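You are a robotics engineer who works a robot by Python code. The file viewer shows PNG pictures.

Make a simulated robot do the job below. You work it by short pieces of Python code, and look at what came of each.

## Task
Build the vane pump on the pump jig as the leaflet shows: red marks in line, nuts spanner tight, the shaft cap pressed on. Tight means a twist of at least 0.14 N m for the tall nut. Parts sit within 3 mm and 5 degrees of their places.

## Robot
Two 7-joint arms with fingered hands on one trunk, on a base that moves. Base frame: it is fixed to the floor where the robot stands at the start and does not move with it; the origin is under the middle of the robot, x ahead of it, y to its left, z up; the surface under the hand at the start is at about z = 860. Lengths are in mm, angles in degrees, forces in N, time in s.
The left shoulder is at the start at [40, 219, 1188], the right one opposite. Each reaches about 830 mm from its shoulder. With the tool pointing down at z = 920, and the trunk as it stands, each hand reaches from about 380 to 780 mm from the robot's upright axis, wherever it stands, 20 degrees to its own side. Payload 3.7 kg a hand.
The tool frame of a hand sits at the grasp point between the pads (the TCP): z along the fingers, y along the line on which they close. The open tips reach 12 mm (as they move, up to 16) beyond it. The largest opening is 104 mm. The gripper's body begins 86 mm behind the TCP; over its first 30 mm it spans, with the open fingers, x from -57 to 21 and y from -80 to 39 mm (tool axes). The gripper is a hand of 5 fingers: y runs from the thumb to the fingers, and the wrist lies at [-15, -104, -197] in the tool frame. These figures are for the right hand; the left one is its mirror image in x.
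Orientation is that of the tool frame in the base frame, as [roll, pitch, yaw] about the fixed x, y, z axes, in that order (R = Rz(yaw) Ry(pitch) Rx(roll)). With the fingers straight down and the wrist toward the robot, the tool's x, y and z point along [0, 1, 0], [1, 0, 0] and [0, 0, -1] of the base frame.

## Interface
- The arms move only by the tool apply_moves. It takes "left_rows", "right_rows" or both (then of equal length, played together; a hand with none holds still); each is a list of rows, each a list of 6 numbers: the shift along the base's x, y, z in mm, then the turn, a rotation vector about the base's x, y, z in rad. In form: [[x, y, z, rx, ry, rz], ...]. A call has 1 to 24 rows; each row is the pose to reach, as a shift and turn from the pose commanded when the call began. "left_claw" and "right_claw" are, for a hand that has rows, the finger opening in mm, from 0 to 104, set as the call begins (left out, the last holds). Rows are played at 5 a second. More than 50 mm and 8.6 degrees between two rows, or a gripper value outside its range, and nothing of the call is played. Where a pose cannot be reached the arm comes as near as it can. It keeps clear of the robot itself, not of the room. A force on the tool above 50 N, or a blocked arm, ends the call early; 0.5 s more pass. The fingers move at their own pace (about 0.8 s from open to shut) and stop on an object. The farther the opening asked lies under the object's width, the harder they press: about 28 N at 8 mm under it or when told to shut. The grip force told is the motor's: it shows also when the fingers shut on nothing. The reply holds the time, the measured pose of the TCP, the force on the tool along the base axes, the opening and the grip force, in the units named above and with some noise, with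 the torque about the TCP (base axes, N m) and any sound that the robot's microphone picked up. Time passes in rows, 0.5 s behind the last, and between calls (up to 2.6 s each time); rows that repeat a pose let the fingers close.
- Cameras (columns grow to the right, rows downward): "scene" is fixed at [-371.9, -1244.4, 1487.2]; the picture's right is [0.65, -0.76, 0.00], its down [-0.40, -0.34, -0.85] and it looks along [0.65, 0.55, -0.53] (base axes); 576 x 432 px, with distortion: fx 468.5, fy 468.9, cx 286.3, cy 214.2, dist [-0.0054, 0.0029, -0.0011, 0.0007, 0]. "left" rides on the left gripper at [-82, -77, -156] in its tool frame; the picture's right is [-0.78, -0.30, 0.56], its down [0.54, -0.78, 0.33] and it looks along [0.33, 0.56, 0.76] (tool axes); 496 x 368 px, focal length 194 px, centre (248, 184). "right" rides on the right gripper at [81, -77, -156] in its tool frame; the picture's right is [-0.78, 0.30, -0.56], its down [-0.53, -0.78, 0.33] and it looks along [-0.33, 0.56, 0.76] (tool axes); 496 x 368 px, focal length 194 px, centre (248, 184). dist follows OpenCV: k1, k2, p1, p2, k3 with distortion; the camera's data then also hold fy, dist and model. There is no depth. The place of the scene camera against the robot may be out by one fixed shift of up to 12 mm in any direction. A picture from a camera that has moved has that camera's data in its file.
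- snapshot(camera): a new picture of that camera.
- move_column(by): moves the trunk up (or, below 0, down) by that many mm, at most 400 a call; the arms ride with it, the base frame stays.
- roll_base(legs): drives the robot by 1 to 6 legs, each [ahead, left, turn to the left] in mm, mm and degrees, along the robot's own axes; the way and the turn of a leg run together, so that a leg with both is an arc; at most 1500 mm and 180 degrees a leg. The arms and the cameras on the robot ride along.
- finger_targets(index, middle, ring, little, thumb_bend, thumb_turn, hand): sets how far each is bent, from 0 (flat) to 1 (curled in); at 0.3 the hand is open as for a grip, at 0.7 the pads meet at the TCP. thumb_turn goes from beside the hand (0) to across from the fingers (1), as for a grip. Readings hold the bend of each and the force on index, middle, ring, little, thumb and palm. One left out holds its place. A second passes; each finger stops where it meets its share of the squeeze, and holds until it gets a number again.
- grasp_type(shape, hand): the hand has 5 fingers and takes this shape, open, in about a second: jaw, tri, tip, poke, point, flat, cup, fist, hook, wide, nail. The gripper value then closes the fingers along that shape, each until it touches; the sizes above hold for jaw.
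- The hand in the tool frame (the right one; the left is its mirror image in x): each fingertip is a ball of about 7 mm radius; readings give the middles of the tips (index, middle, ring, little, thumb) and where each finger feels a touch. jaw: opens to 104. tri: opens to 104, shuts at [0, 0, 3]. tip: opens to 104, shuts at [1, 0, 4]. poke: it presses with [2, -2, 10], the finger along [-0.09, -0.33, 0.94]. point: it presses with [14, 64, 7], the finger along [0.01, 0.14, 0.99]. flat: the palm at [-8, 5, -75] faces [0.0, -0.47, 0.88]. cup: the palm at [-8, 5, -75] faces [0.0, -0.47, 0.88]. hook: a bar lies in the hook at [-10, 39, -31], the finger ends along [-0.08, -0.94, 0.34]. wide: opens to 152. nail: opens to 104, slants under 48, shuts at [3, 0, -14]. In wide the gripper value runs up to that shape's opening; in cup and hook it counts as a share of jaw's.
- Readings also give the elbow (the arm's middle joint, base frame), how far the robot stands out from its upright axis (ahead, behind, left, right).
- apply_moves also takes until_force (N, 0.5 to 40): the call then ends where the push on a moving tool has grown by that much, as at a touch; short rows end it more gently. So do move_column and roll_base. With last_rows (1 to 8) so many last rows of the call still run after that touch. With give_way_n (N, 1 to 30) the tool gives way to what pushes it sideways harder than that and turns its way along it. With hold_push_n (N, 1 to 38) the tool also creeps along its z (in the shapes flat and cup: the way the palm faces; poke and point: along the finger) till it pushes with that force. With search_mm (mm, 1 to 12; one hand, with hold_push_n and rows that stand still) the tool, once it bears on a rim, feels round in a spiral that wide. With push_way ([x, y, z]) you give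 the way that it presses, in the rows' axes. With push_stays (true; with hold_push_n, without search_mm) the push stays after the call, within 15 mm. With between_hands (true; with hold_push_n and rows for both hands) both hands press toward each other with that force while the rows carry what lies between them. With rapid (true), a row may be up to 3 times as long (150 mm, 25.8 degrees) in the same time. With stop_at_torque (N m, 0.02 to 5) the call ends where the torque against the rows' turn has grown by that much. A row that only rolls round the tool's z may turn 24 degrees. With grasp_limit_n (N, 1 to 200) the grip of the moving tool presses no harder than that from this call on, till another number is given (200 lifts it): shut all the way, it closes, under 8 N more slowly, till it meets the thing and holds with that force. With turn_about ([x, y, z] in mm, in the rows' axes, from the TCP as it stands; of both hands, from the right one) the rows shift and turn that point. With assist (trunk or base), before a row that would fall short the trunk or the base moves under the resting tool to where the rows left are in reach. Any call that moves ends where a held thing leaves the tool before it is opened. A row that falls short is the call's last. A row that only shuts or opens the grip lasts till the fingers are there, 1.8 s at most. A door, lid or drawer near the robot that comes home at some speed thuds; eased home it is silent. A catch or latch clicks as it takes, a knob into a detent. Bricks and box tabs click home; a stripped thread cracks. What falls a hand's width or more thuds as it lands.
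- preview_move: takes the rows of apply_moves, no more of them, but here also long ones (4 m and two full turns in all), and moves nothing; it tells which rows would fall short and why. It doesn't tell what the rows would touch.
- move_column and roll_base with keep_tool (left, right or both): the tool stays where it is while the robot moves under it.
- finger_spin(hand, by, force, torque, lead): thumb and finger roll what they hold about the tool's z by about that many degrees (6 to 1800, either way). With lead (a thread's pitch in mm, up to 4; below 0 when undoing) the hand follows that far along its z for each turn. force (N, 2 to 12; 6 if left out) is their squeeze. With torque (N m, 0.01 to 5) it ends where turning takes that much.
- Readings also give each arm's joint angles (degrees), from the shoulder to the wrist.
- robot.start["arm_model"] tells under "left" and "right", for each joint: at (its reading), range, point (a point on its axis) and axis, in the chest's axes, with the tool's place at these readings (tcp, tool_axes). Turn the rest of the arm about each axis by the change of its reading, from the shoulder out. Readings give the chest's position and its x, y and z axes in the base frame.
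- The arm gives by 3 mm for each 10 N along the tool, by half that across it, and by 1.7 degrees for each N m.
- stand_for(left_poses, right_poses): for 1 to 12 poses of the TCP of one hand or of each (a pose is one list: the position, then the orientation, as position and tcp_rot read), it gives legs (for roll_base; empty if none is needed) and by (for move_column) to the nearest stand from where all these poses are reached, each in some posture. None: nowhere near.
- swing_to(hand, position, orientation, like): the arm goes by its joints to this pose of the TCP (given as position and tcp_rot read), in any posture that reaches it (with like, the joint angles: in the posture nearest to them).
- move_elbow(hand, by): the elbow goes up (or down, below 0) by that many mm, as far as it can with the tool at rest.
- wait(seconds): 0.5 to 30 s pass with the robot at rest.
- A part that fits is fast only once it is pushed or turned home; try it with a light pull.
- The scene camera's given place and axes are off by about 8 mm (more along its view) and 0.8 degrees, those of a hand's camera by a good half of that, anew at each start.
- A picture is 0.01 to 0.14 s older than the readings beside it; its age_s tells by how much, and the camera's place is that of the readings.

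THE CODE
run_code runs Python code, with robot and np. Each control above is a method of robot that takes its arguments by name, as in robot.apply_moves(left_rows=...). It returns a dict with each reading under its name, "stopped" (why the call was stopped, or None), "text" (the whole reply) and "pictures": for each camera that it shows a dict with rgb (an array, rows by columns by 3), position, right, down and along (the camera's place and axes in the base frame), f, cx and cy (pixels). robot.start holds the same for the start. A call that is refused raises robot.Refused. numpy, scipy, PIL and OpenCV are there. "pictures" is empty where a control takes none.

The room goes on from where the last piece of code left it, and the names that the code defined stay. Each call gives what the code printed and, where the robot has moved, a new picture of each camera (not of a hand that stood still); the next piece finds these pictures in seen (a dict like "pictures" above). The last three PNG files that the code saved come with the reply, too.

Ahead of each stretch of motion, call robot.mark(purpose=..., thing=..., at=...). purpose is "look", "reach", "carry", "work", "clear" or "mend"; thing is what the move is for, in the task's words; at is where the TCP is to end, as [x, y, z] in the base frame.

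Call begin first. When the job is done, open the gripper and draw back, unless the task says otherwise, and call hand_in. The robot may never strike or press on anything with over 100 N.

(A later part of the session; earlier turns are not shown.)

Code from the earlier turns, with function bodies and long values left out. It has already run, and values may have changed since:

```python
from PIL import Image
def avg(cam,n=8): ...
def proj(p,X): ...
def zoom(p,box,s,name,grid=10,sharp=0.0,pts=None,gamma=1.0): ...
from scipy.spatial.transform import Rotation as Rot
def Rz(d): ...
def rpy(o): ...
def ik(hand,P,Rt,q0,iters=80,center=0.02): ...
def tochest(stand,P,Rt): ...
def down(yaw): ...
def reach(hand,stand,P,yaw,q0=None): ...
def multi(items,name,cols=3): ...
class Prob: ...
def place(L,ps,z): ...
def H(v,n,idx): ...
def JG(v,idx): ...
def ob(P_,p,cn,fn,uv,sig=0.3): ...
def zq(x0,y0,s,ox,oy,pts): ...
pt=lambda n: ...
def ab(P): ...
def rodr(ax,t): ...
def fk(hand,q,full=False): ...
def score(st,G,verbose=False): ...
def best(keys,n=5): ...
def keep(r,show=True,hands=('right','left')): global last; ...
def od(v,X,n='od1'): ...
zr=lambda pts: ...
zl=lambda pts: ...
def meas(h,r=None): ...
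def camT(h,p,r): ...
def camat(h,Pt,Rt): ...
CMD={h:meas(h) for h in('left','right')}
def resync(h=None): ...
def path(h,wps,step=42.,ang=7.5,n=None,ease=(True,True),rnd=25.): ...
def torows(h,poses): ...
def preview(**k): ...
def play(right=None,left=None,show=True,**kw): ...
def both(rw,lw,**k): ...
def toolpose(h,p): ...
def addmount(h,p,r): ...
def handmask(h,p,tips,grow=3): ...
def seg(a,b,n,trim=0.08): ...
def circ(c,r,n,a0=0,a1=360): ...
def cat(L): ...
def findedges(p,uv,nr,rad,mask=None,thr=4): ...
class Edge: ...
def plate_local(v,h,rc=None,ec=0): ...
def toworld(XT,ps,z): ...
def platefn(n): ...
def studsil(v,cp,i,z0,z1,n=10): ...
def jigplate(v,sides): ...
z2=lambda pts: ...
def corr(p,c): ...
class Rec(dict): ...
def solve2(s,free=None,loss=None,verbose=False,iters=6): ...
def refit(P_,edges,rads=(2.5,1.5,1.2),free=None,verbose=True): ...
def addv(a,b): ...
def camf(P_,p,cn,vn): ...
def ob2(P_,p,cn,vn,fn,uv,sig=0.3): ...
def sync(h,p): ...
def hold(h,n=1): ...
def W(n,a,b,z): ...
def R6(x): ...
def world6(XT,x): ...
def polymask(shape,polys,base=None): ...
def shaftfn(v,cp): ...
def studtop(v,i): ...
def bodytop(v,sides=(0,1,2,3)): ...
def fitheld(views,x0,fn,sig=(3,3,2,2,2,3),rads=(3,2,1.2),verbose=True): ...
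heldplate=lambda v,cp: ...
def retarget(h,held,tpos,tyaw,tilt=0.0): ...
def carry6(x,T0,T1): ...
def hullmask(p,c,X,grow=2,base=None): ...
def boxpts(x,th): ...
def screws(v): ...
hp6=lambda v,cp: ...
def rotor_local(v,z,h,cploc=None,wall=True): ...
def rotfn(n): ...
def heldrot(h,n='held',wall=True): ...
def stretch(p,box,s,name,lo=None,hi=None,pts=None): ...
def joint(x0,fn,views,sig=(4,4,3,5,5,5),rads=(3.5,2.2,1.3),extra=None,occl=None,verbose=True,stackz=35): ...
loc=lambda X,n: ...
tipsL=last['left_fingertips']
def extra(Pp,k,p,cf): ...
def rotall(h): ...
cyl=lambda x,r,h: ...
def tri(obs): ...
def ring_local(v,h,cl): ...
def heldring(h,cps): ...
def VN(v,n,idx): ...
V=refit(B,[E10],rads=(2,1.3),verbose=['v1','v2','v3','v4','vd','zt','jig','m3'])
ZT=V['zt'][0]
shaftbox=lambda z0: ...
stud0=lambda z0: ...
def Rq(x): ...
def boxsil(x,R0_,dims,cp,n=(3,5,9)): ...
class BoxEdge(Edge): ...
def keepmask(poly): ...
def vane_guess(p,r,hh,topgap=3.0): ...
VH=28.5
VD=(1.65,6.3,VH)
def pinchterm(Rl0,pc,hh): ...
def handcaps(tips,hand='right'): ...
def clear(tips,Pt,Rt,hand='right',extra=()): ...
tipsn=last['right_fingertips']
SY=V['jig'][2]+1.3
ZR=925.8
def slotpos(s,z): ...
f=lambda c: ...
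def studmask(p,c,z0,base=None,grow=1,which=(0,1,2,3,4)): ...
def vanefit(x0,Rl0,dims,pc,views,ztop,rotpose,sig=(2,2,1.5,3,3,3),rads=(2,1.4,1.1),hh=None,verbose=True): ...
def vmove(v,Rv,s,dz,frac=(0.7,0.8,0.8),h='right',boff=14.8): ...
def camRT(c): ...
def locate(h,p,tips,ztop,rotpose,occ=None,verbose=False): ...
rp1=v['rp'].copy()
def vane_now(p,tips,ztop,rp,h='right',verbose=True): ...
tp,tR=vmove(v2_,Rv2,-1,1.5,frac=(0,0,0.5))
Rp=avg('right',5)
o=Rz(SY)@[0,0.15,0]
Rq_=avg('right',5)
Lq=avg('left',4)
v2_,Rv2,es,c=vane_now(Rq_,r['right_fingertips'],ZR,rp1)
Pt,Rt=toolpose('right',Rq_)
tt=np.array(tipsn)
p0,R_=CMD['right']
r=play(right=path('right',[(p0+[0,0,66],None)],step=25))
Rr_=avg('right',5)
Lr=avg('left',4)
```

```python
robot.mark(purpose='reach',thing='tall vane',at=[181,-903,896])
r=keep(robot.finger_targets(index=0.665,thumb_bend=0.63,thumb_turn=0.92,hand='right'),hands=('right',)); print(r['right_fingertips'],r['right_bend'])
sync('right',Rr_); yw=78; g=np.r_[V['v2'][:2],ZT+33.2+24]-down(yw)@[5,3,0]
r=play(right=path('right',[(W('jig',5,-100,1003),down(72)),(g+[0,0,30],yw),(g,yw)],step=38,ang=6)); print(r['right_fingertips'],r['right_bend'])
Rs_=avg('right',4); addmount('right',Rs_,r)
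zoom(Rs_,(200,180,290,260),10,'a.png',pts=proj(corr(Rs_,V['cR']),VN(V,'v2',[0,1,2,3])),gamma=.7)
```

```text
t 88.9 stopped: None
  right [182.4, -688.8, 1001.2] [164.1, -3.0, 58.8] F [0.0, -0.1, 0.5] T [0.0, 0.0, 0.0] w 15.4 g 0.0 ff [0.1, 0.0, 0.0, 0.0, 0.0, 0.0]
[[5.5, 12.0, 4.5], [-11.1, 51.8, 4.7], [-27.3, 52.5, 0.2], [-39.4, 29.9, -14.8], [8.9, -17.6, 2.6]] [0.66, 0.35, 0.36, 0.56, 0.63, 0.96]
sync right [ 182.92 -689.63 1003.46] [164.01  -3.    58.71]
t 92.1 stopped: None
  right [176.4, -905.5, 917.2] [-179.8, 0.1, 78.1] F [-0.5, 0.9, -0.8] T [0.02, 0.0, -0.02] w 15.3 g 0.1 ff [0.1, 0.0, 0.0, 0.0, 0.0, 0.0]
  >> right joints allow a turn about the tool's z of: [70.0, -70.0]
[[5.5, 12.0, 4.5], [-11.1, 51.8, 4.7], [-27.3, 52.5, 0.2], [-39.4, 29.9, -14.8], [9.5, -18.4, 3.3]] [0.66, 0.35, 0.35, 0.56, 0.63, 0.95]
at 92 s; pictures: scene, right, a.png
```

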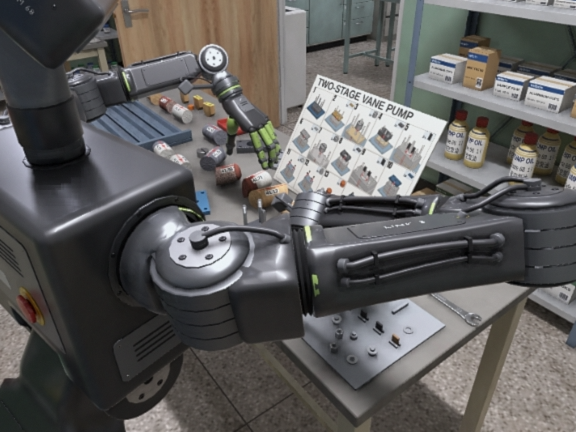

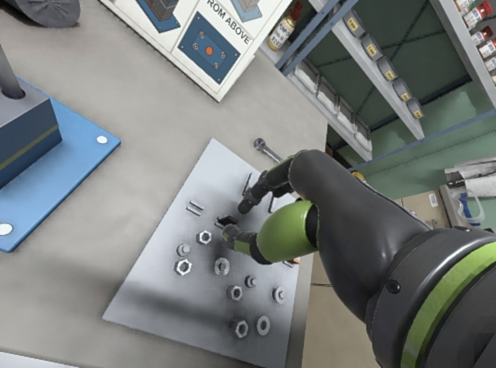

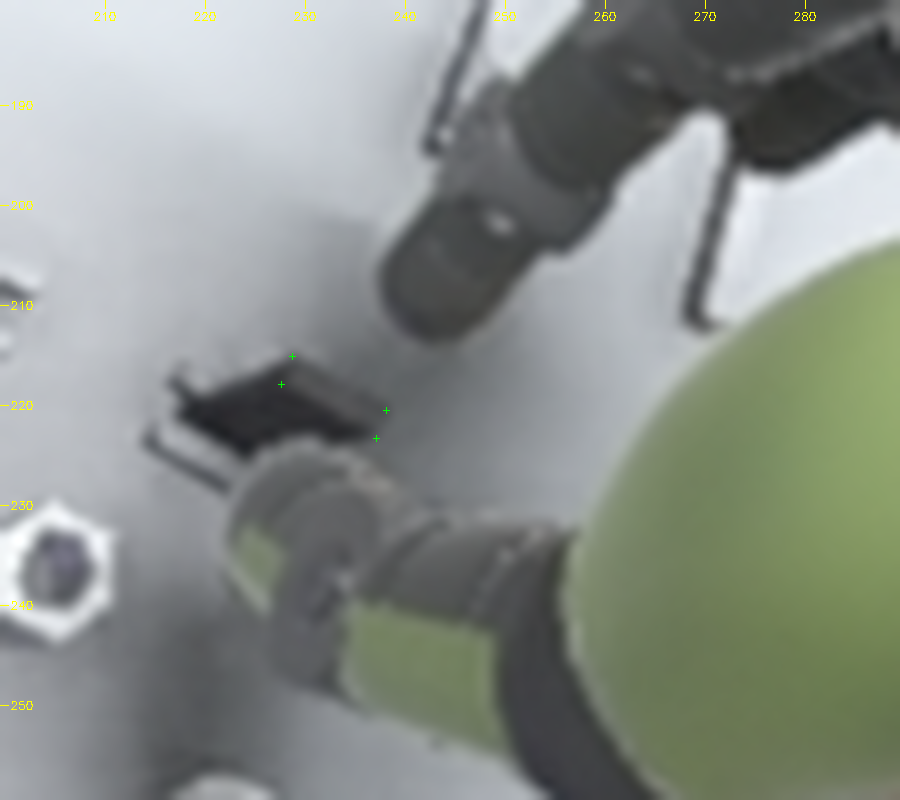

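```python
sync('right',Rs_); yw=78.3; g=np.r_[V['v2'][:2],ZT+33.2-0.3]-down(yw)@[5.5,3.0,0]
r=play(right=path('right',[(g+[0,0,12],yw),(g,yw)],step=9,rnd=4))
Rt_=avg('right',3); Pt,Rt=toolpose('right',Rt_); e=Rt.T@(np.r_[V['v2'][:2],ZT+33.2]-Pt); print('vane top in tool',e,r['right_fingertips'])
zoom(Rt_,(210,180,290,260),10,'a.png',pts=proj(corr(Rt_,V['cR']),VN(V,'v2',[0,1,2,3])),gamma=.7)
if abs(e[0]-5.5)<2 and abs(e[1]-3.3)<2 and abs(e[2])<2:
    r=keep(robot.finger_targets(index=0.70,thumb_bend=0.80,thumb_turn=0.958,hand='right'),hands=('right',)); print(r['right_fingertips'],r['right_bend'],r.get('right_touch'))
    Ru=avg('right',3); zoom(Ru,(210,180,290,260),10,'b.png',pts=proj(corr(Ru,V['cR']),VN(V,'v2',[0,1,2,3])),gamma=.7)
```

```text
sync right [ 176.38 -905.4   916.59] [-179.66    0.13   78.11]
t 93.4 stopped: None
  right [175.8, -907.8, 896.2] [179.5, 0.1, 78.1] F [0.2, 0.9, -0.6] T [-0.01, -0.02, 0.02] w 15.3 g 0.0 ff [0.0, 0.1, 0.1, 0.1, 0.1, 0.0]
  >> right joints allow a turn about the tool's z of: [70.0, -60.0]
vane top in tool [6.89 3.17 1.31] [[5.5, 12.0, 4.5], [-11.1, 51.8, 4.7], [-27.3, 52.5, 0.2], [-39.4, 29.9, -14.8], [9.5, -18.4, 3.3]]
t 94.7 stopped: None
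  right [176.3, -908.7, 896.8] [179.5, 0.1, 78.1] F [-0.1, -0.8, 2.3] T [-0.02, -0.02, -0.01] w 0.0 g 4.3 ff [4.4, 0.0, 0.1, 0.0, 4.8, 0.1]
[[7.4, 14.5, 5.8], [-11.1, 51.8, 4.7], [-27.3, 52.5, 0.2], [-39.4, 29.9, -14.8], [7.5, 3.2, -1.1]] [0.61, 0.35, 0.35, 0.56, 0.77, 0.99] [[8.3, 10.8, 4.5], None, None, None, [6.3, 7.6, 2.1]]
at 95 s; pictures: scene, right, a.png, b.png
```

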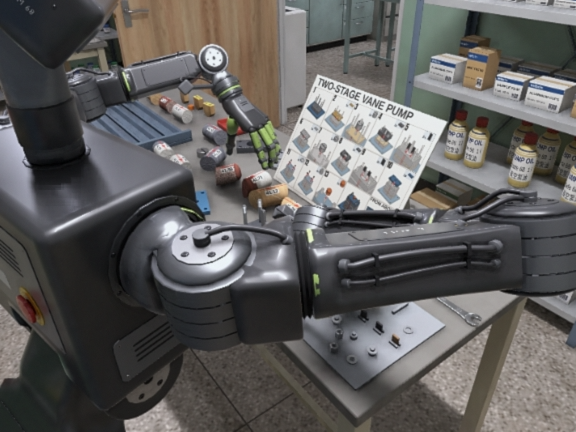

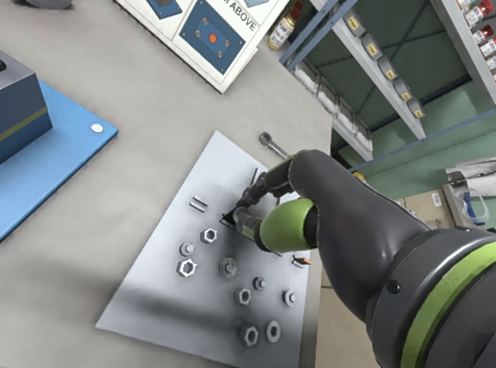

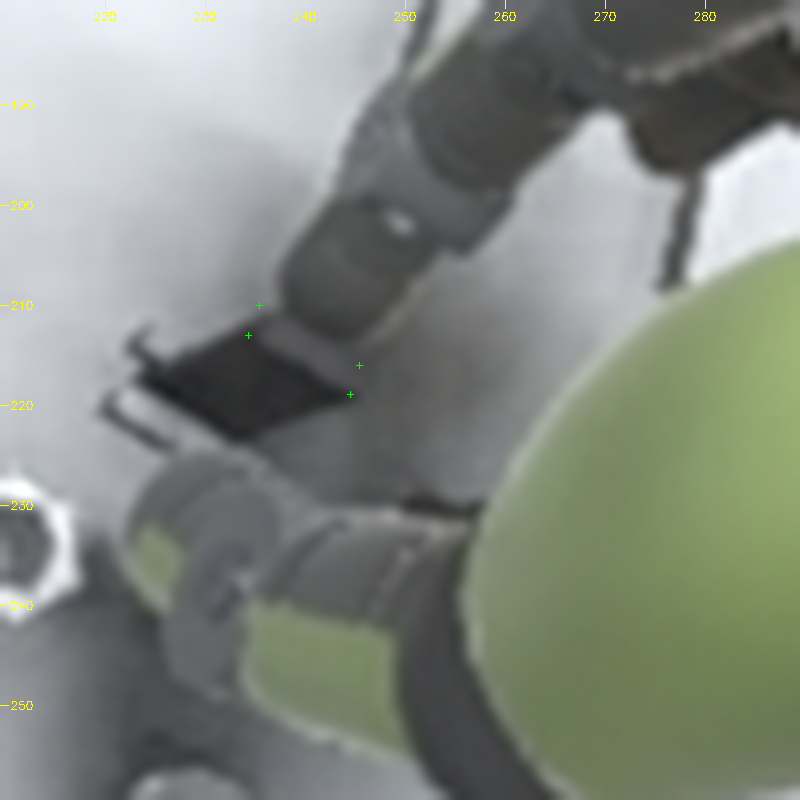

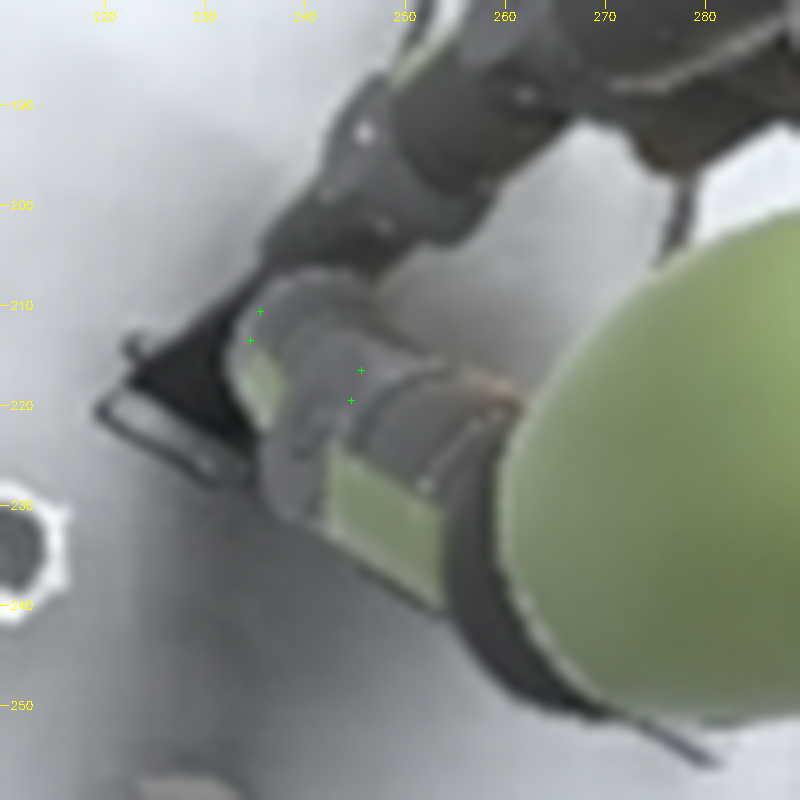

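```python
robot.mark(purpose='mend',thing='tall vane',at=[176,-908,896])
r=keep(robot.finger_targets(index=0.80,thumb_bend=0.715,hand='right'),hands=('right',)); print(r['right_fingertips'],r['right_bend'],r.get('right_touch'))
Ru=avg('right',3); zoom(Ru,(210,180,290,260),10,'b.png',pts=proj(corr(Ru,V['cR']),VN(V,'v2',[0,1,2,3])),gamma=.7);
```

```text
t 95.9 stopped: None
  right [177.1, -907.7, 895.5] [179.5, 0.1, 78.1] F [0.7, 0.0, 0.2] T [-0.01, 0.02, -0.02] w 3.2 g 0.3 ff [0.2, 0.0, 0.0, 0.0, 0.3, 0.1]
[[5.5, 10.0, 5.1], [-11.1, 51.8, 4.7], [-27.3, 52.5, 0.2], [-39.4, 29.9, -14.8], [4.7, -8.4, 2.8]] [0.66, 0.35, 0.35, 0.56, 0.71, 0.99] [[5.4, 3.7, 5.1], None, None, None, None]
at 96 s; pictures: scene, b.png
```

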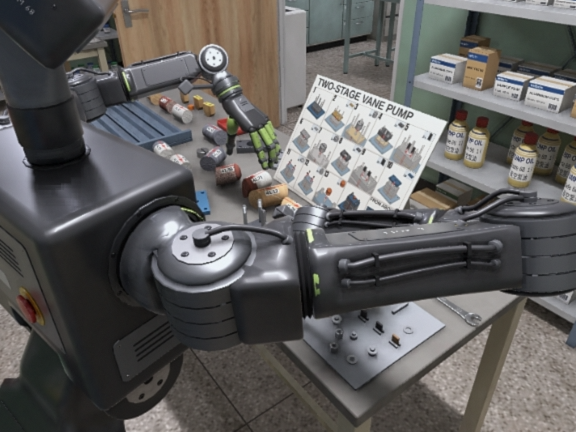

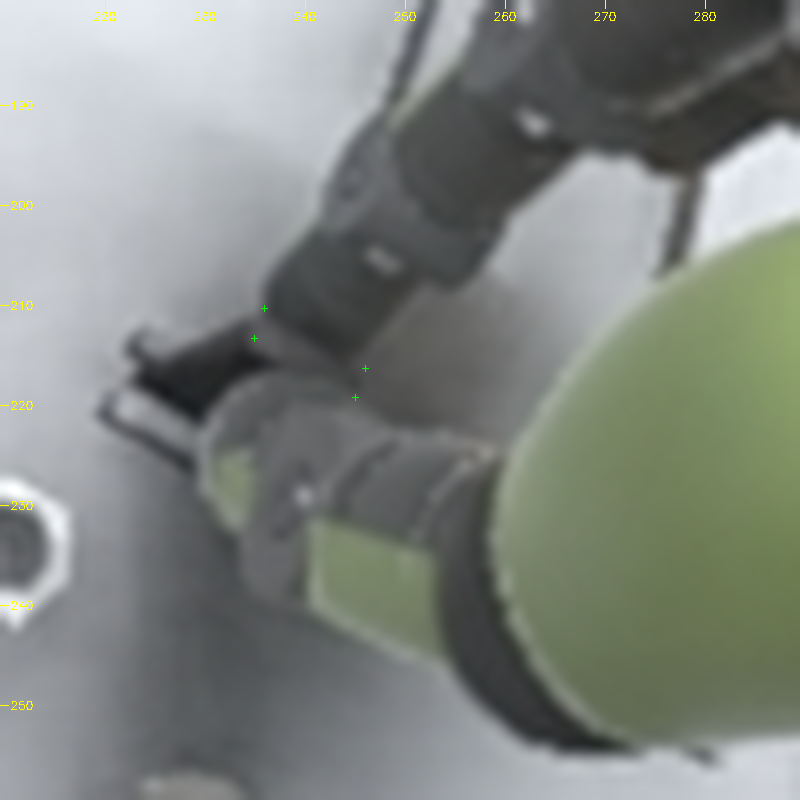

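```python
p0,R_=CMD['right']
r=play(right=[(p0+R_@[0.8,1.0,2.5],R_)])
r=keep(robot.finger_targets(index=0.82,thumb_bend=0.74,hand='right'),hands=('right',)); print(r['right_fingertips'],r['right_bend'],r.get('right_touch'))
Ru=avg('right',3); zoom(Ru,(210,180,290,260),10,'b.png',pts=proj(corr(Ru,V['cR']),VN(V,'v2',[0,1,2,3])),gamma=.7);
```

```text
t 97.3 stopped: None
  right [177.7, -907.8, 894.3] [179.5, 0.1, 78.1] F [0.2, -0.4, -0.1] T [0.01, 0.01, 0.02] w 0.0 g 2.3 ff [2.5, 0.0, 0.0, 0.0, 2.0, 0.0]
  >> right joints allow a turn about the tool's z of: [70.0, -60.0]
t 98.2 stopped: None
  right [177.6, -908.0, 894.2] [179.5, 0.1, 78.1] F [0.5, -0.8, 0.6] T [0.0, 0.0, -0.01] w 0.0 g 1.6 ff [2.1, 0.0, 0.0, 0.1, 1.9, 0.0]
[[6.0, 11.5, 5.6], [-11.1, 51.8, 4.7], [-27.3, 52.5, 0.2], [-39.4, 29.9, -14.8], [7.3, -3.2, 2.5]] [0.64, 0.35, 0.35, 0.56, 0.76, 0.99] [[7.5, 7.3, 5.3], None, None, None, [7.1, 2.9, 2.4]]
at 98 s; pictures: scene, b.png
```

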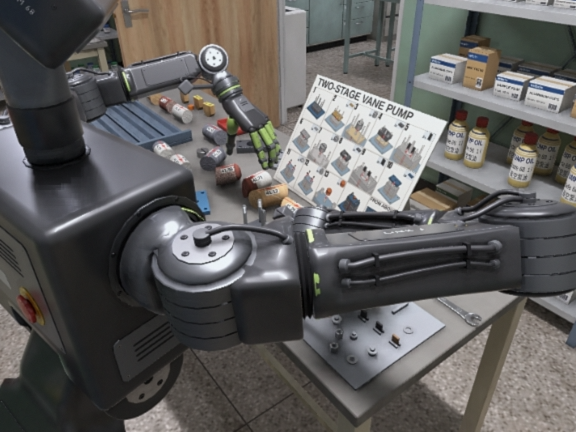

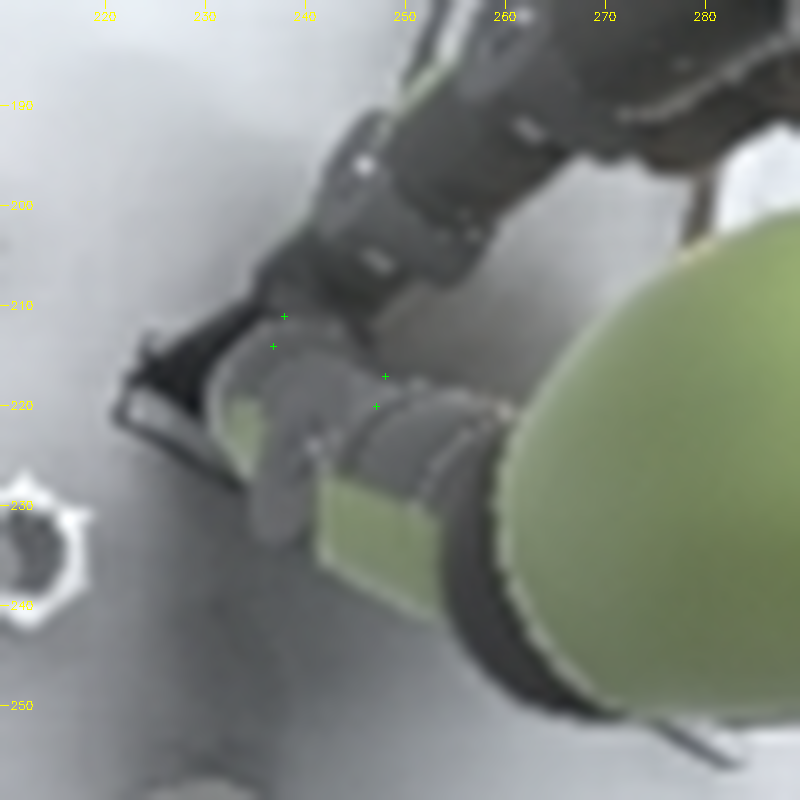

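```python
robot.mark(purpose='carry',thing='tall vane',at=[190,-666,938])
p0,R_=CMD['right']
r=play(right=[(p0+[0,k,d],R_) for k,d in((0,2),(0,6),(0,14),(1,28),(3,48),(6,66))]); print(r['right_fingertips'],r['right_bend'],r.get('right_touch'))
Rn=avg('right',5); Ln=avg('left',5); tipsn=r['right_fingertips']
x0,Rl0,pc=vane_guess(Rn,r,VH,4)
f=lambda c:(lambda X,T_,fl:proj(c,X[fl]))(*boxsil(x0,Rl0,VD,c['position']))
multi([(Rn,(205,190,265,250),11,f(corr(Rn,V['cR']))),(Ln,(240,0,300,60),11,f(corr(Ln,V['cL'])))],'a.png',2)
```

```text
t 99.8 stopped: None
  right [178.0, -902.0, 959.8] [179.5, 0.2, 78.1] F [0.0, 0.2, -0.6] T [0.0, -0.01, 0.0] w 0.0 g 2.6 ff [2.5, 0.0, 0.0, 0.0, 2.6, 0.1]
  >> right joints allow a turn about the tool's z of: [70.0, -260.0]
[[7.0, 12.1, 5.9], [-11.1, 51.8, 4.7], [-27.3, 52.5, 0.2], [-39.4, 29.9, -14.8], [7.0, -1.2, 1.1]] [0.64, 0.35, 0.35, 0.56, 0.77, 0.99] [[7.1, 7.9, 3.7], None, None, None, [6.7, 3.8, 3.4]]
at 100 s; pictures: scene, right, a.png
```

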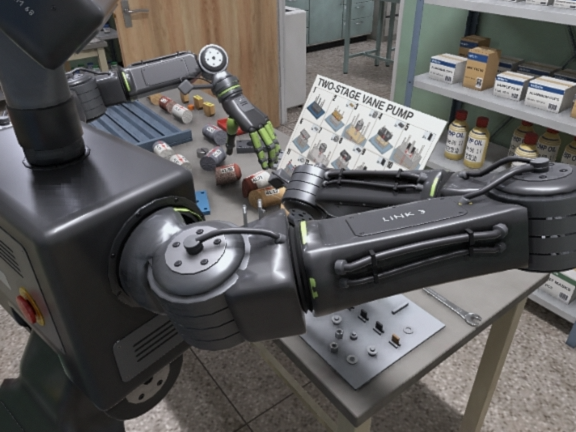

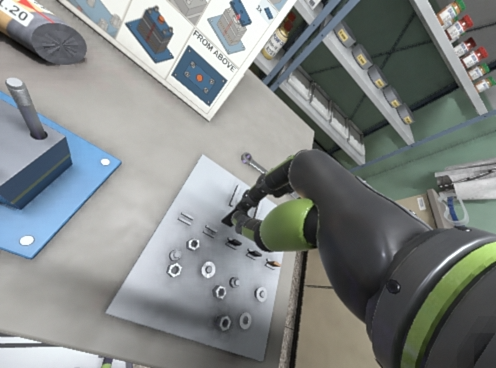

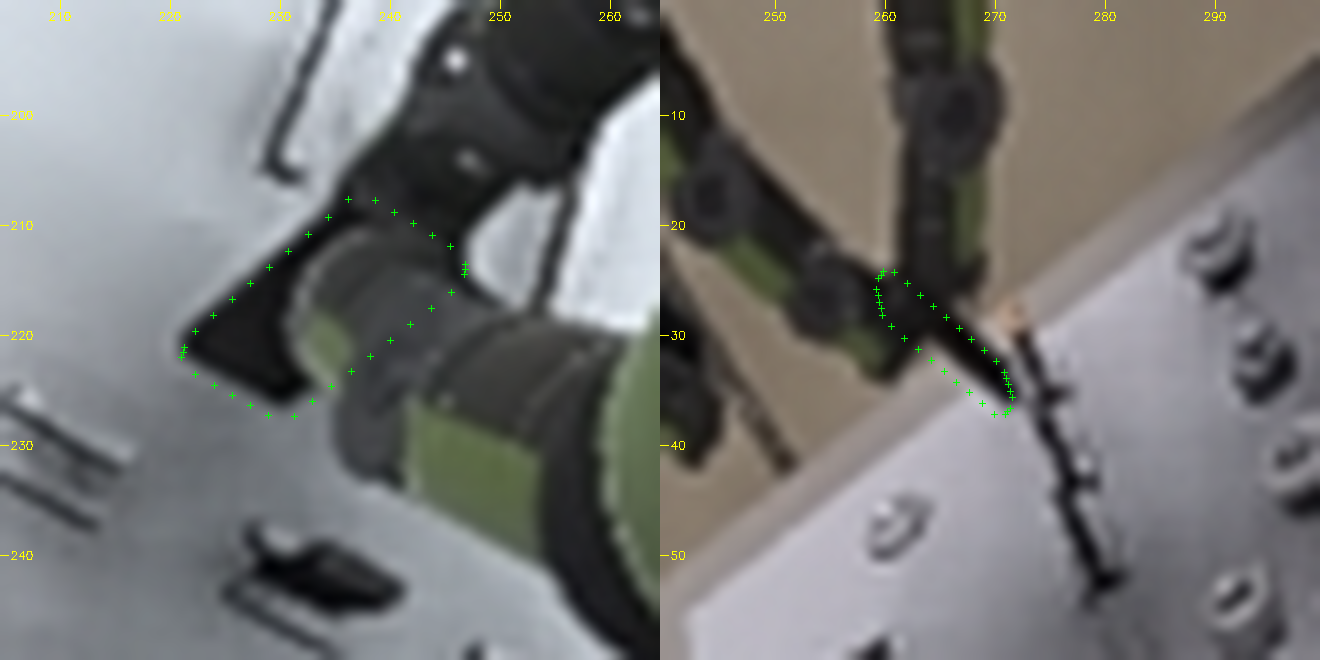

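```python
Pp=Prob(); Pp.v=dict(V); Pp.add('held',x0,(3,3,2,6,6,6))
ea=BoxEdge(Rn,camf(Pp,Rn,'cR','w0'),Rl0,VD,keepmask([(215,205),(233,205),(234,209),(229,215),(229,221),(232,225),(231,230),(215,230)]))
eb=BoxEdge(Ln,camf(Pp,Ln,'cL','w1'),Rl0,VD,keepmask([(263,32),(268,29),(271,31.5),(272,38),(269,40)]))
Pp.terms.append(lambda v:(((Rq(v['held'])@Rl0).T@(pc-v['held'][:3]))-[0,0,VH-4])/[0.7,2.5,2])
v=refit(Pp,[ea,eb],rads=(2.5,1.8,1.3),free=['held','w0','w1'],verbose=['held'])
Rv=Rq(v['held'])@Rl0; print(Rv); print('pinch in vane',Rv.T@(pc-v['held'][:3]))
Image.fromarray(np.hstack([ea.show(v,(212,198,252,238),16,'a.png'),eb.show(v,(248,10,288,50),16,'a.png')])).save('a.png')
Pt,Rt=toolpose('right',Rn); vb_tool=Rt.T@(v['held'][:3]-Pt); Rv_tool=Rt.T@Rv
Rtt=Rz(SY)@Rv_tool.T
for depth in(0,13,18):
    Ptt=slotpos(1,ZR-depth)-Rtt@vb_tool
    print(depth,Ptt.round(1),Rot.from_matrix(Rtt).as_euler('xyz',degrees=True).round(1),clear(tipsn,Ptt,Rtt))
```

```text
held [ 178.76 -893.65  934.34    0.84   -1.43    4.43] +- [0.48 0.72 0.86 1.85 1.57 1.8 ]
wrms 0.305 35
[[ 0.94  0.13  0.3 ]
 [-0.12  0.99 -0.06]
 [-0.31  0.02  0.95]]
pinch in vane [ 0.48 -0.97 23.5 ]
0 [ 188.2 -670.   950.8] [161.4  -0.4  74.7] [(-3.2, 'f3d', 'stud2'), (3.5, 'td', 'shaft+'), (4.3, 'f3m', 'stud2'), (4.5, 'f0d', 'shaft+')]
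13 [ 188.2 -670.   937.8] [161.4  -0.4  74.7] [(-3.2, 'f3d', 'stud2'), (-2.5, 'f3m', 'stud2'), (3.5, 'td', 'shaft+'), (4.5, 'f0d', 'shaft+')]
18 [ 188.2 -670.   932.8] [161.4  -0.4  74.7] [(-3.2, 'f3d', 'stud2'), (-2.8, 'f3m', 'stud2'), (3.5, 'td', 'shaft+'), (4.5, 'f0d', 'shaft+')]
at 100 s; pictures: a.png
```

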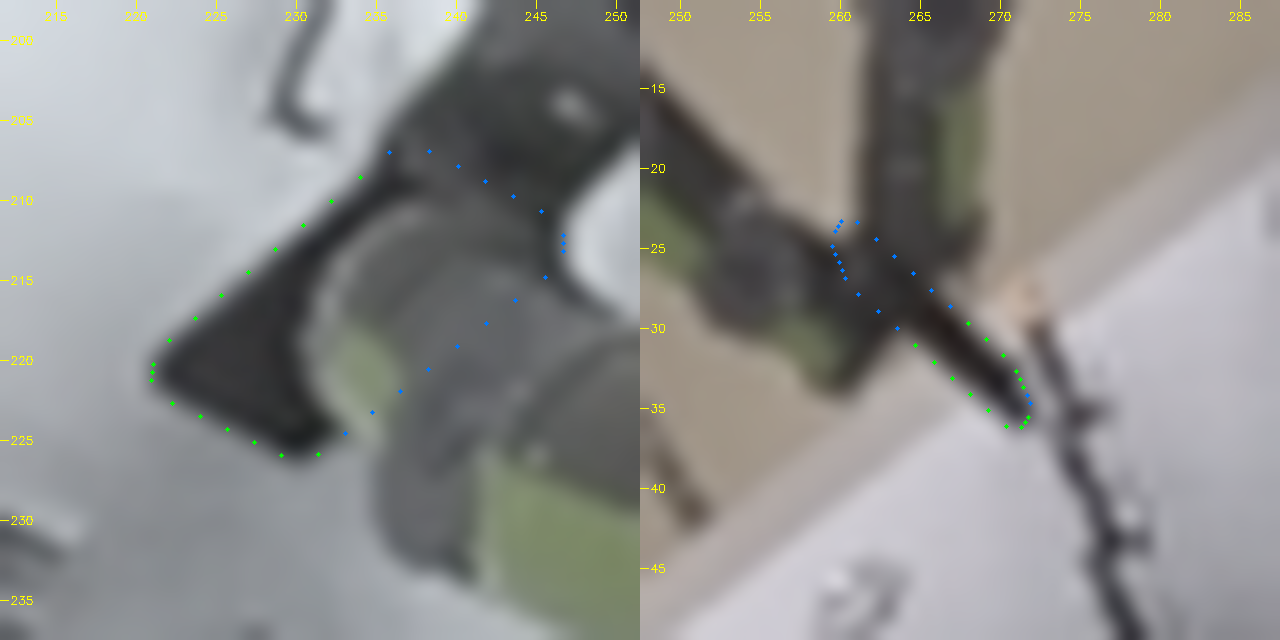

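```python
r=keep(robot.finger_targets(little=0.74,hand='right'),hands=('right',)); print(r['right_fingertips'],r['right_bend'],r.get('right_touch'))
for depth in(0,13,18):
    Ptt=slotpos(1,ZR-depth)-Rtt@vb_tool; print(depth,clear(r['right_fingertips'],Ptt,Rtt))
if r['right_finger forces'][0]>1:
    sync('right',Rn); g=slotpos(1,976)-Rtt@vb_tool; p0=CMD['right'][0]
    ps=path('right',[(p0+[0,30,52],Rot.from_rotvec(0.3*Rot.from_matrix(Rtt@CMD['right'][1].T).as_rotvec()).as_matrix()@CMD['right'][1]),(g+[-10,-70,24],Rtt),(g+[0,3,20],Rtt),(g+[0,1,0],Rtt)],step=32,ang=5,rnd=10)
    r=play(right=ps); print(r['right_fingertips'],r.get('right_touch'))
    Ro=avg('right',5); Lo=avg('left',5); tipso=r['right_fingertips']
    Pt,Rt=toolpose('right',Ro); print(Pt,g)
    x0=np.r_[Pt+Rt@vb_tool,0,0,0]; Rl0=Rt@Rv_tool
    multi([(Ro,(190,190,270,260),9,f(corr(Ro,V['cR']))),(Lo,(260,25,340,95),9,f(corr(Lo,V['cL'])))],'a.png',2)
```

```text
t 100.8 stopped: None
  right [178.2, -902.5, 959.5] [179.5, 0.1, 78.1] F [-0.2, 0.0, -0.8] T [0.03, 0.0, 0.0] w 0.0 g 2.2 ff [2.3, 0.1, 0.0, 0.0, 2.3, 0.1]
[[6.4, 12.1, 5.0], [-11.1, 51.8, 4.7], [-27.3, 52.5, 0.2], [-41.1, 20.5, -13.6], [7.4, -2.4, 1.4]] [0.65, 0.35, 0.35, 0.63, 0.75, 0.99] [[7.3, 6.5, 4.0], None, None, None, [6.8, 4.1, 3.1]]
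0 [(-3.4, 'f3d', 'stud2'), (-2.2, 'f3m', 'stud2'), (3.9, 'f0d', 'shaft+'), (4.4, 'td', 'shaft+')]
13 [(-6.0, 'f3m', 'stud2'), (-4.8, 'f3d', 'stud2'), (3.9, 'f0d', 'shaft+'), (4.0, 'f3p', 'stud2')]
18 [(-6.0, 'f3m', 'stud2'), (-4.8, 'f3d', 'stud2'), (-1.0, 'f3p', 'stud2'), (3.9, 'f0d', 'shaft+')]
sync right [ 179.45 -901.69  959.98] [179.46   0.11  78.17]
t 104.1 stopped: None
  right [186.9, -668.6, 1000.7] [161.5, -0.7, 74.7] F [0.2, 0.4, -0.7] T [0.02, -0.01, 0.04] w 0.0 g 2.3 ff [2.2, 0.0, 0.0, 0.1, 2.3, 0.1]
  >> right joints allow a turn about the tool's z of: [50.0, -100.0]
[[8.3, 11.4, 5.1], [-11.1, 51.8, 4.7], [-27.3, 52.5, 0.2], [-40.3, 19.0, -13.7], [7.4, -2.4, 1.4]] [[6.9, 8.1, 3.8], None, None, None, [6.9, 4.0, 2.9]]
[ 187.87 -669.27 1000.79] [ 188.23 -670.02 1001.03]
at 104 s; pictures: scene, right, a.png
```

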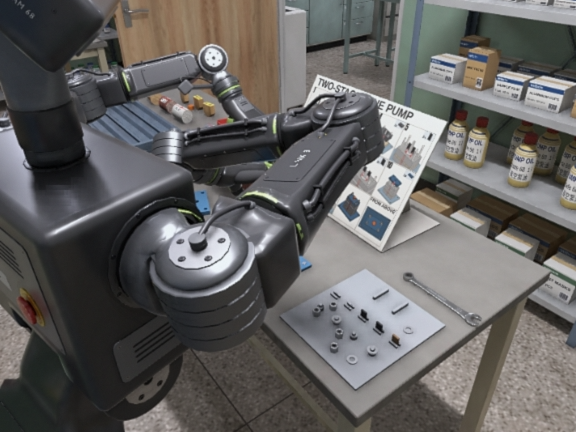

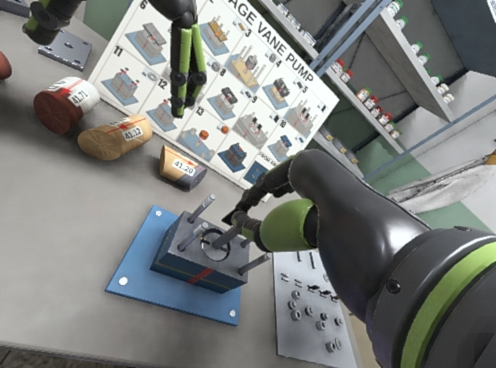

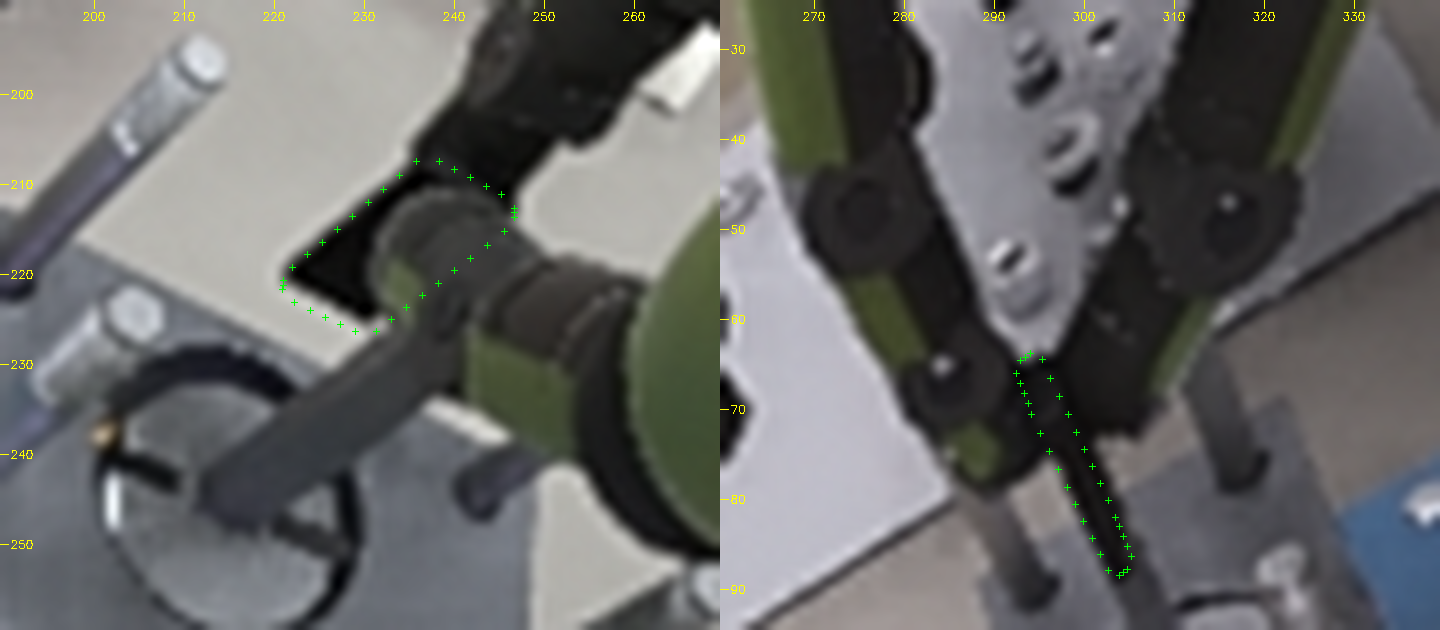

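```python
FL=[89,93,88,67]
for depth in(0,13,17):
    Ptt=slotpos(1,ZR-depth)-Rtt@vb_tool; print(depth,clear(tipso,Ptt,Rtt))
pc=Pt+Rt@[6.9,6.0,3.4]
v,Rv,ev=vanefit(x0,Rl0,VD,pc,[('right',Ro,tipso,[(217,221),(232,206),(234,210),(229,215),(229,221),(231,224),(229,227.5)]),('left',Lo,tipsL,[(294,78),(303,75),(308,86),(304,86.5),(301,89)])],ZR,rp1)
Image.fromarray(np.hstack([ev[0].show(v,(210,198,250,238),16,'a.png'),ev[2].show(v,(280,55,320,95),16,'a.png')])).save('a.png'); ev[1].show(v,(190,220,240,267),14,'b.png');
```

```text
0 [(-0.7, 'f3m', 'stud2'), (0.3, 'f3d', 'stud2'), (4.4, 'td', 'shaft+'), (5.3, 'f0d', 'shaft+')]
13 [(-1.9, 'f3m', 'stud2'), (-0.4, 'f3d', 'stud2'), (2.9, 'f3p', 'stud2'), (4.4, 'td', 'shaft+')]
17 [(-2.1, 'f3m', 'stud2'), (-0.5, 'f3p', 'stud2'), (-0.4, 'f3d', 'stud2'), (4.4, 'td', 'shaft+')]
held [ 195.48 -662.14  976.47    1.61    0.03   -5.74] +- [0.2  0.32 0.4  1.67 1.17 1.4 ]
rp [ 193.16 -678.39  925.74   -0.01    0.03  -10.93] +- [0.17 0.19 0.29 0.1  0.1  0.58]
vw0 [-0.07 -0.12  0.04 -0.44  0.52 -0.53 -0.    0.   -0.  ] +- [0.05 0.06 0.05 0.23 0.22 0.29 0.   0.   0.  ]
vw1 [-0.01 -0.03 -0.05 -0.12 -0.14  0.11  0.    0.    0.  ] +- [0.04 0.05 0.03 0.23 0.26 0.17 0.   0.   0.  ]
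wrms 0.522 316
vane bottom in slot frame [-0.81 16.4  50.73] rot [ 1.77  0.3  -5.5 ]
at 104 s; pictures: a.png, b.png
```

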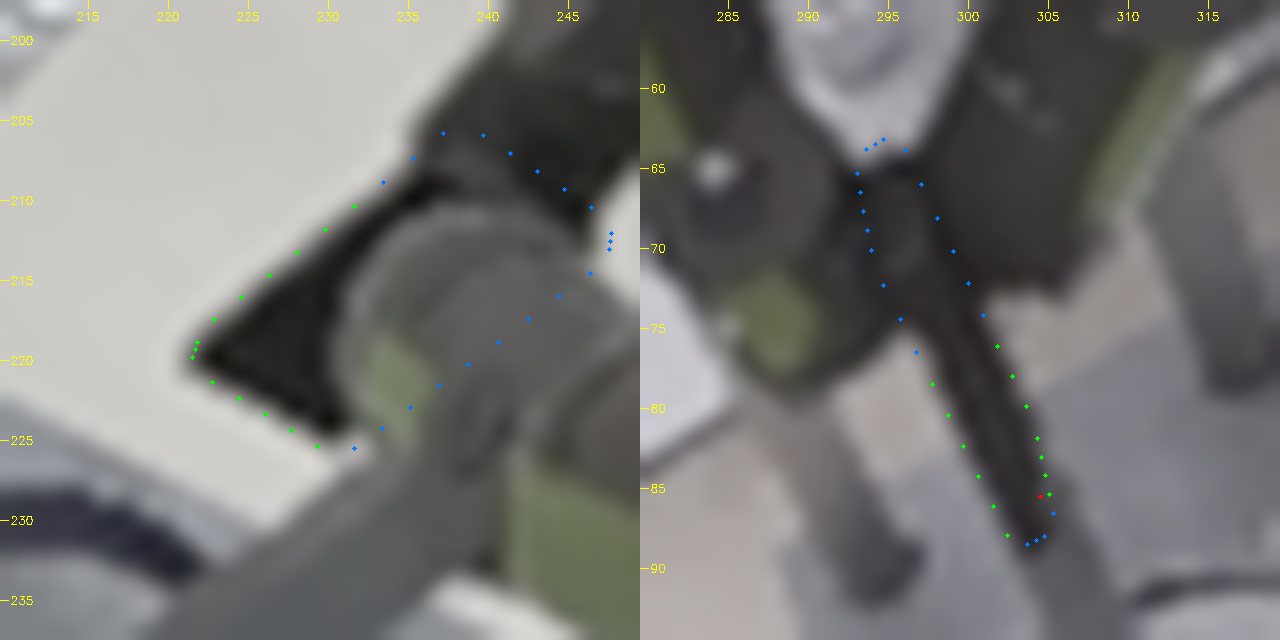

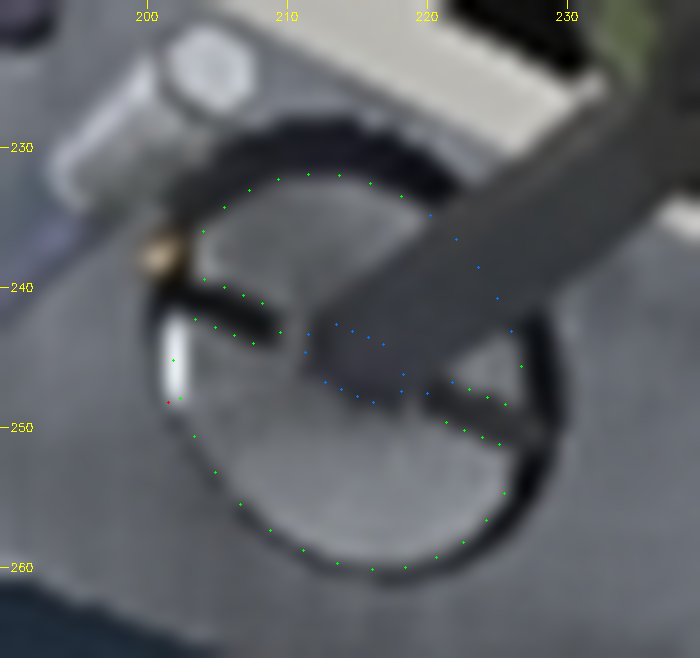

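```python
r=keep(robot.finger_targets(little=0.95,hand='right'),hands=('right',)); print(r['right_fingertips'],r['right_bend'],r.get('right_touch'))
Pt,Rt=toolpose('right',Ro); vb_tool=Rt.T@(v['held'][:3]-Pt); Rv_tool=Rt.T@Rv
Rtt=Rz(SY)@Rv_tool.T
for depth in(0,13,17):
    Ptt=slotpos(1,ZR-depth)-Rtt@vb_tool; print(depth,clear(r['right_fingertips'],Ptt,Rtt))
Ro=avg('right',5); Lo=avg('left',5); tipso=r['right_fingertips']
Pt,Rt=toolpose('right',Ro); x0=np.r_[Pt+Rt@vb_tool,0,0,0]; Rl0=Rt@Rv_tool
v,Rv,ev=vanefit(x0,Rl0,VD,Pt+Rt@[6.9,6.0,3.4],[('right',Ro,tipso,[(217,221),(232,206),(234,210),(229,215),(229,221),(231,224),(229,227.5)]),('left',Lo,tipsL,[(294,78),(303,75),(308,86),(304,86.5),(301,89)])],ZR,rp1)
zoom(Lo,(245,0,345,100),9,'a.png',gamma=.6);
```

```text
t 105.1 stopped: None
  right [187.0, -668.6, 1000.7] [161.5, -0.7, 74.7] F [0.6, -0.7, -0.2] T [-0.01, -0.01, 0.03] w 0.0 g 2.0 ff [1.9, 0.0, 0.0, 0.0, 1.9, 0.0]
[[8.0, 12.7, 4.9], [-11.1, 51.8, 4.7], [-27.3, 52.5, 0.2], [-39.8, 7.3, -16.8], [8.1, -0.9, 1.5]] [0.64, 0.35, 0.35, 0.72, 0.77, 0.98] [[8.1, 8.2, 3.5], None, None, None, [8.1, 4.1, 3.0]]
0 [(3.4, 'td', 'shaft+'), (3.5, 'f3m', 'stud2'), (4.6, 'f3d', 'stud2'), (6.1, 'f0d', 'shaft+')]
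13 [(1.2, 'f3m', 'stud2'), (2.3, 'f3p', 'stud2'), (3.4, 'td', 'shaft+'), (4.5, 'f3d', 'stud2')]
17 [(-0.1, 'f3p', 'stud2'), (0.5, 'f3m', 'stud2'), (3.4, 'td', 'shaft+'), (4.5, 'f3d', 'stud2')]
held [ 196.35 -661.2   975.04    0.68    0.42   -7.99] +- [0.28 0.34 0.62 1.5  1.26 1.56]
rp [ 193.13 -678.45  925.75   -0.      0.03  -11.28] +- [0.17 0.19 0.28 0.1  0.1  0.58]
vw0 [-0.07 -0.13  0.03 -0.4   0.6  -0.52 -0.    0.   -0.  ] +- [0.05 0.06 0.05 0.23 0.22 0.29 0.   0.   0.  ]
vw1 [-0.01 -0.03 -0.04 -0.07 -0.16  0.06  0.    0.    0.  ] +- [0.04 0.05 0.03 0.23 0.26 0.17 0.   0.   0.  ]
wrms 0.553 320
vane bottom in slot frame [-0.21 17.55 49.29] rot [  2.34   0.76 -13.17]
at 105 s; pictures: scene, a.png
```

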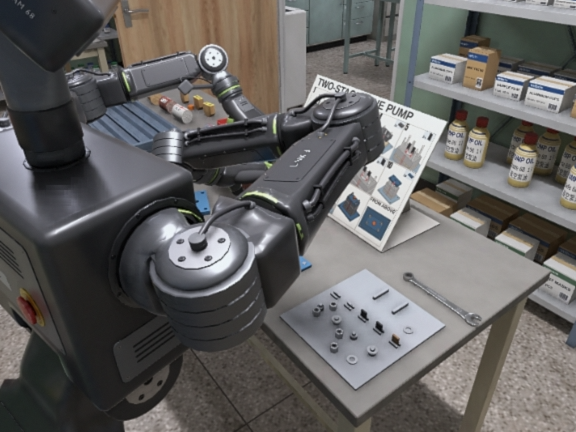

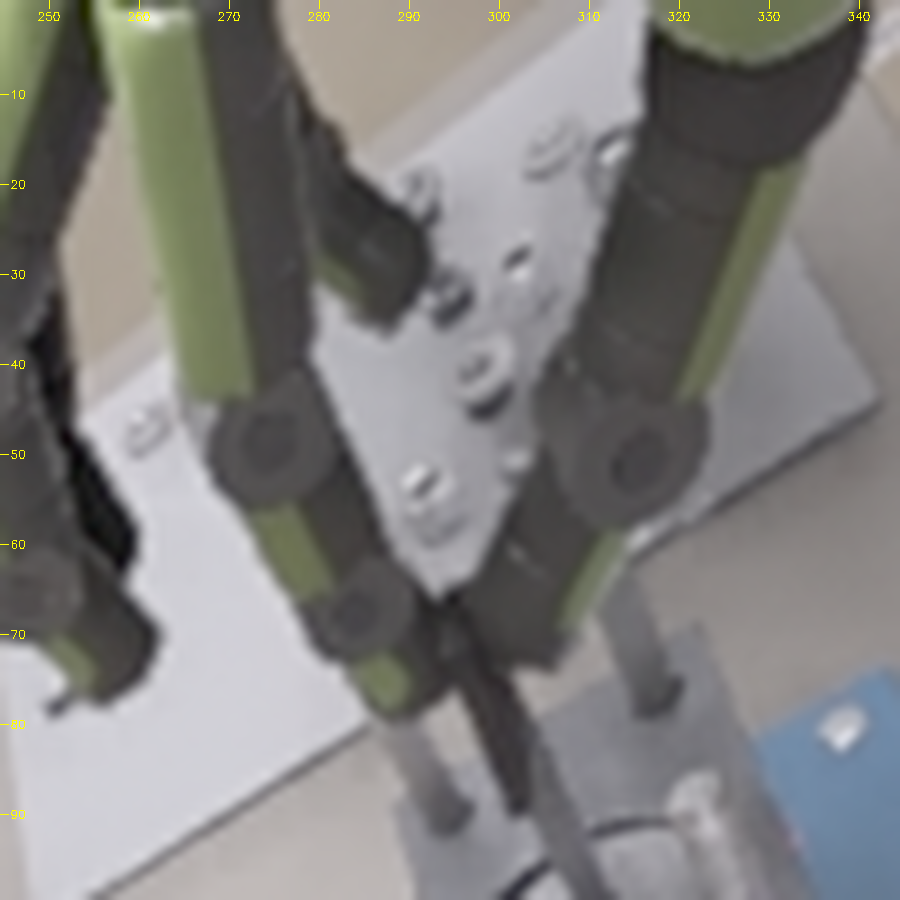

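```python
Image.fromarray(np.hstack([ev[0].show(v,(210,198,250,238),16,'a.png'),ev[2].show(v,(280,55,320,95),16,'a.png')])).save('a.png')
Image.fromarray(np.hstack([stretch(Ro,(210,198,250,238),16,'b.png',5,110),stretch(Lo,(280,55,320,95),16,'b.png',5,110)])).save('b.png')
```

```text
at 105 s; pictures: a.png, b.png
```

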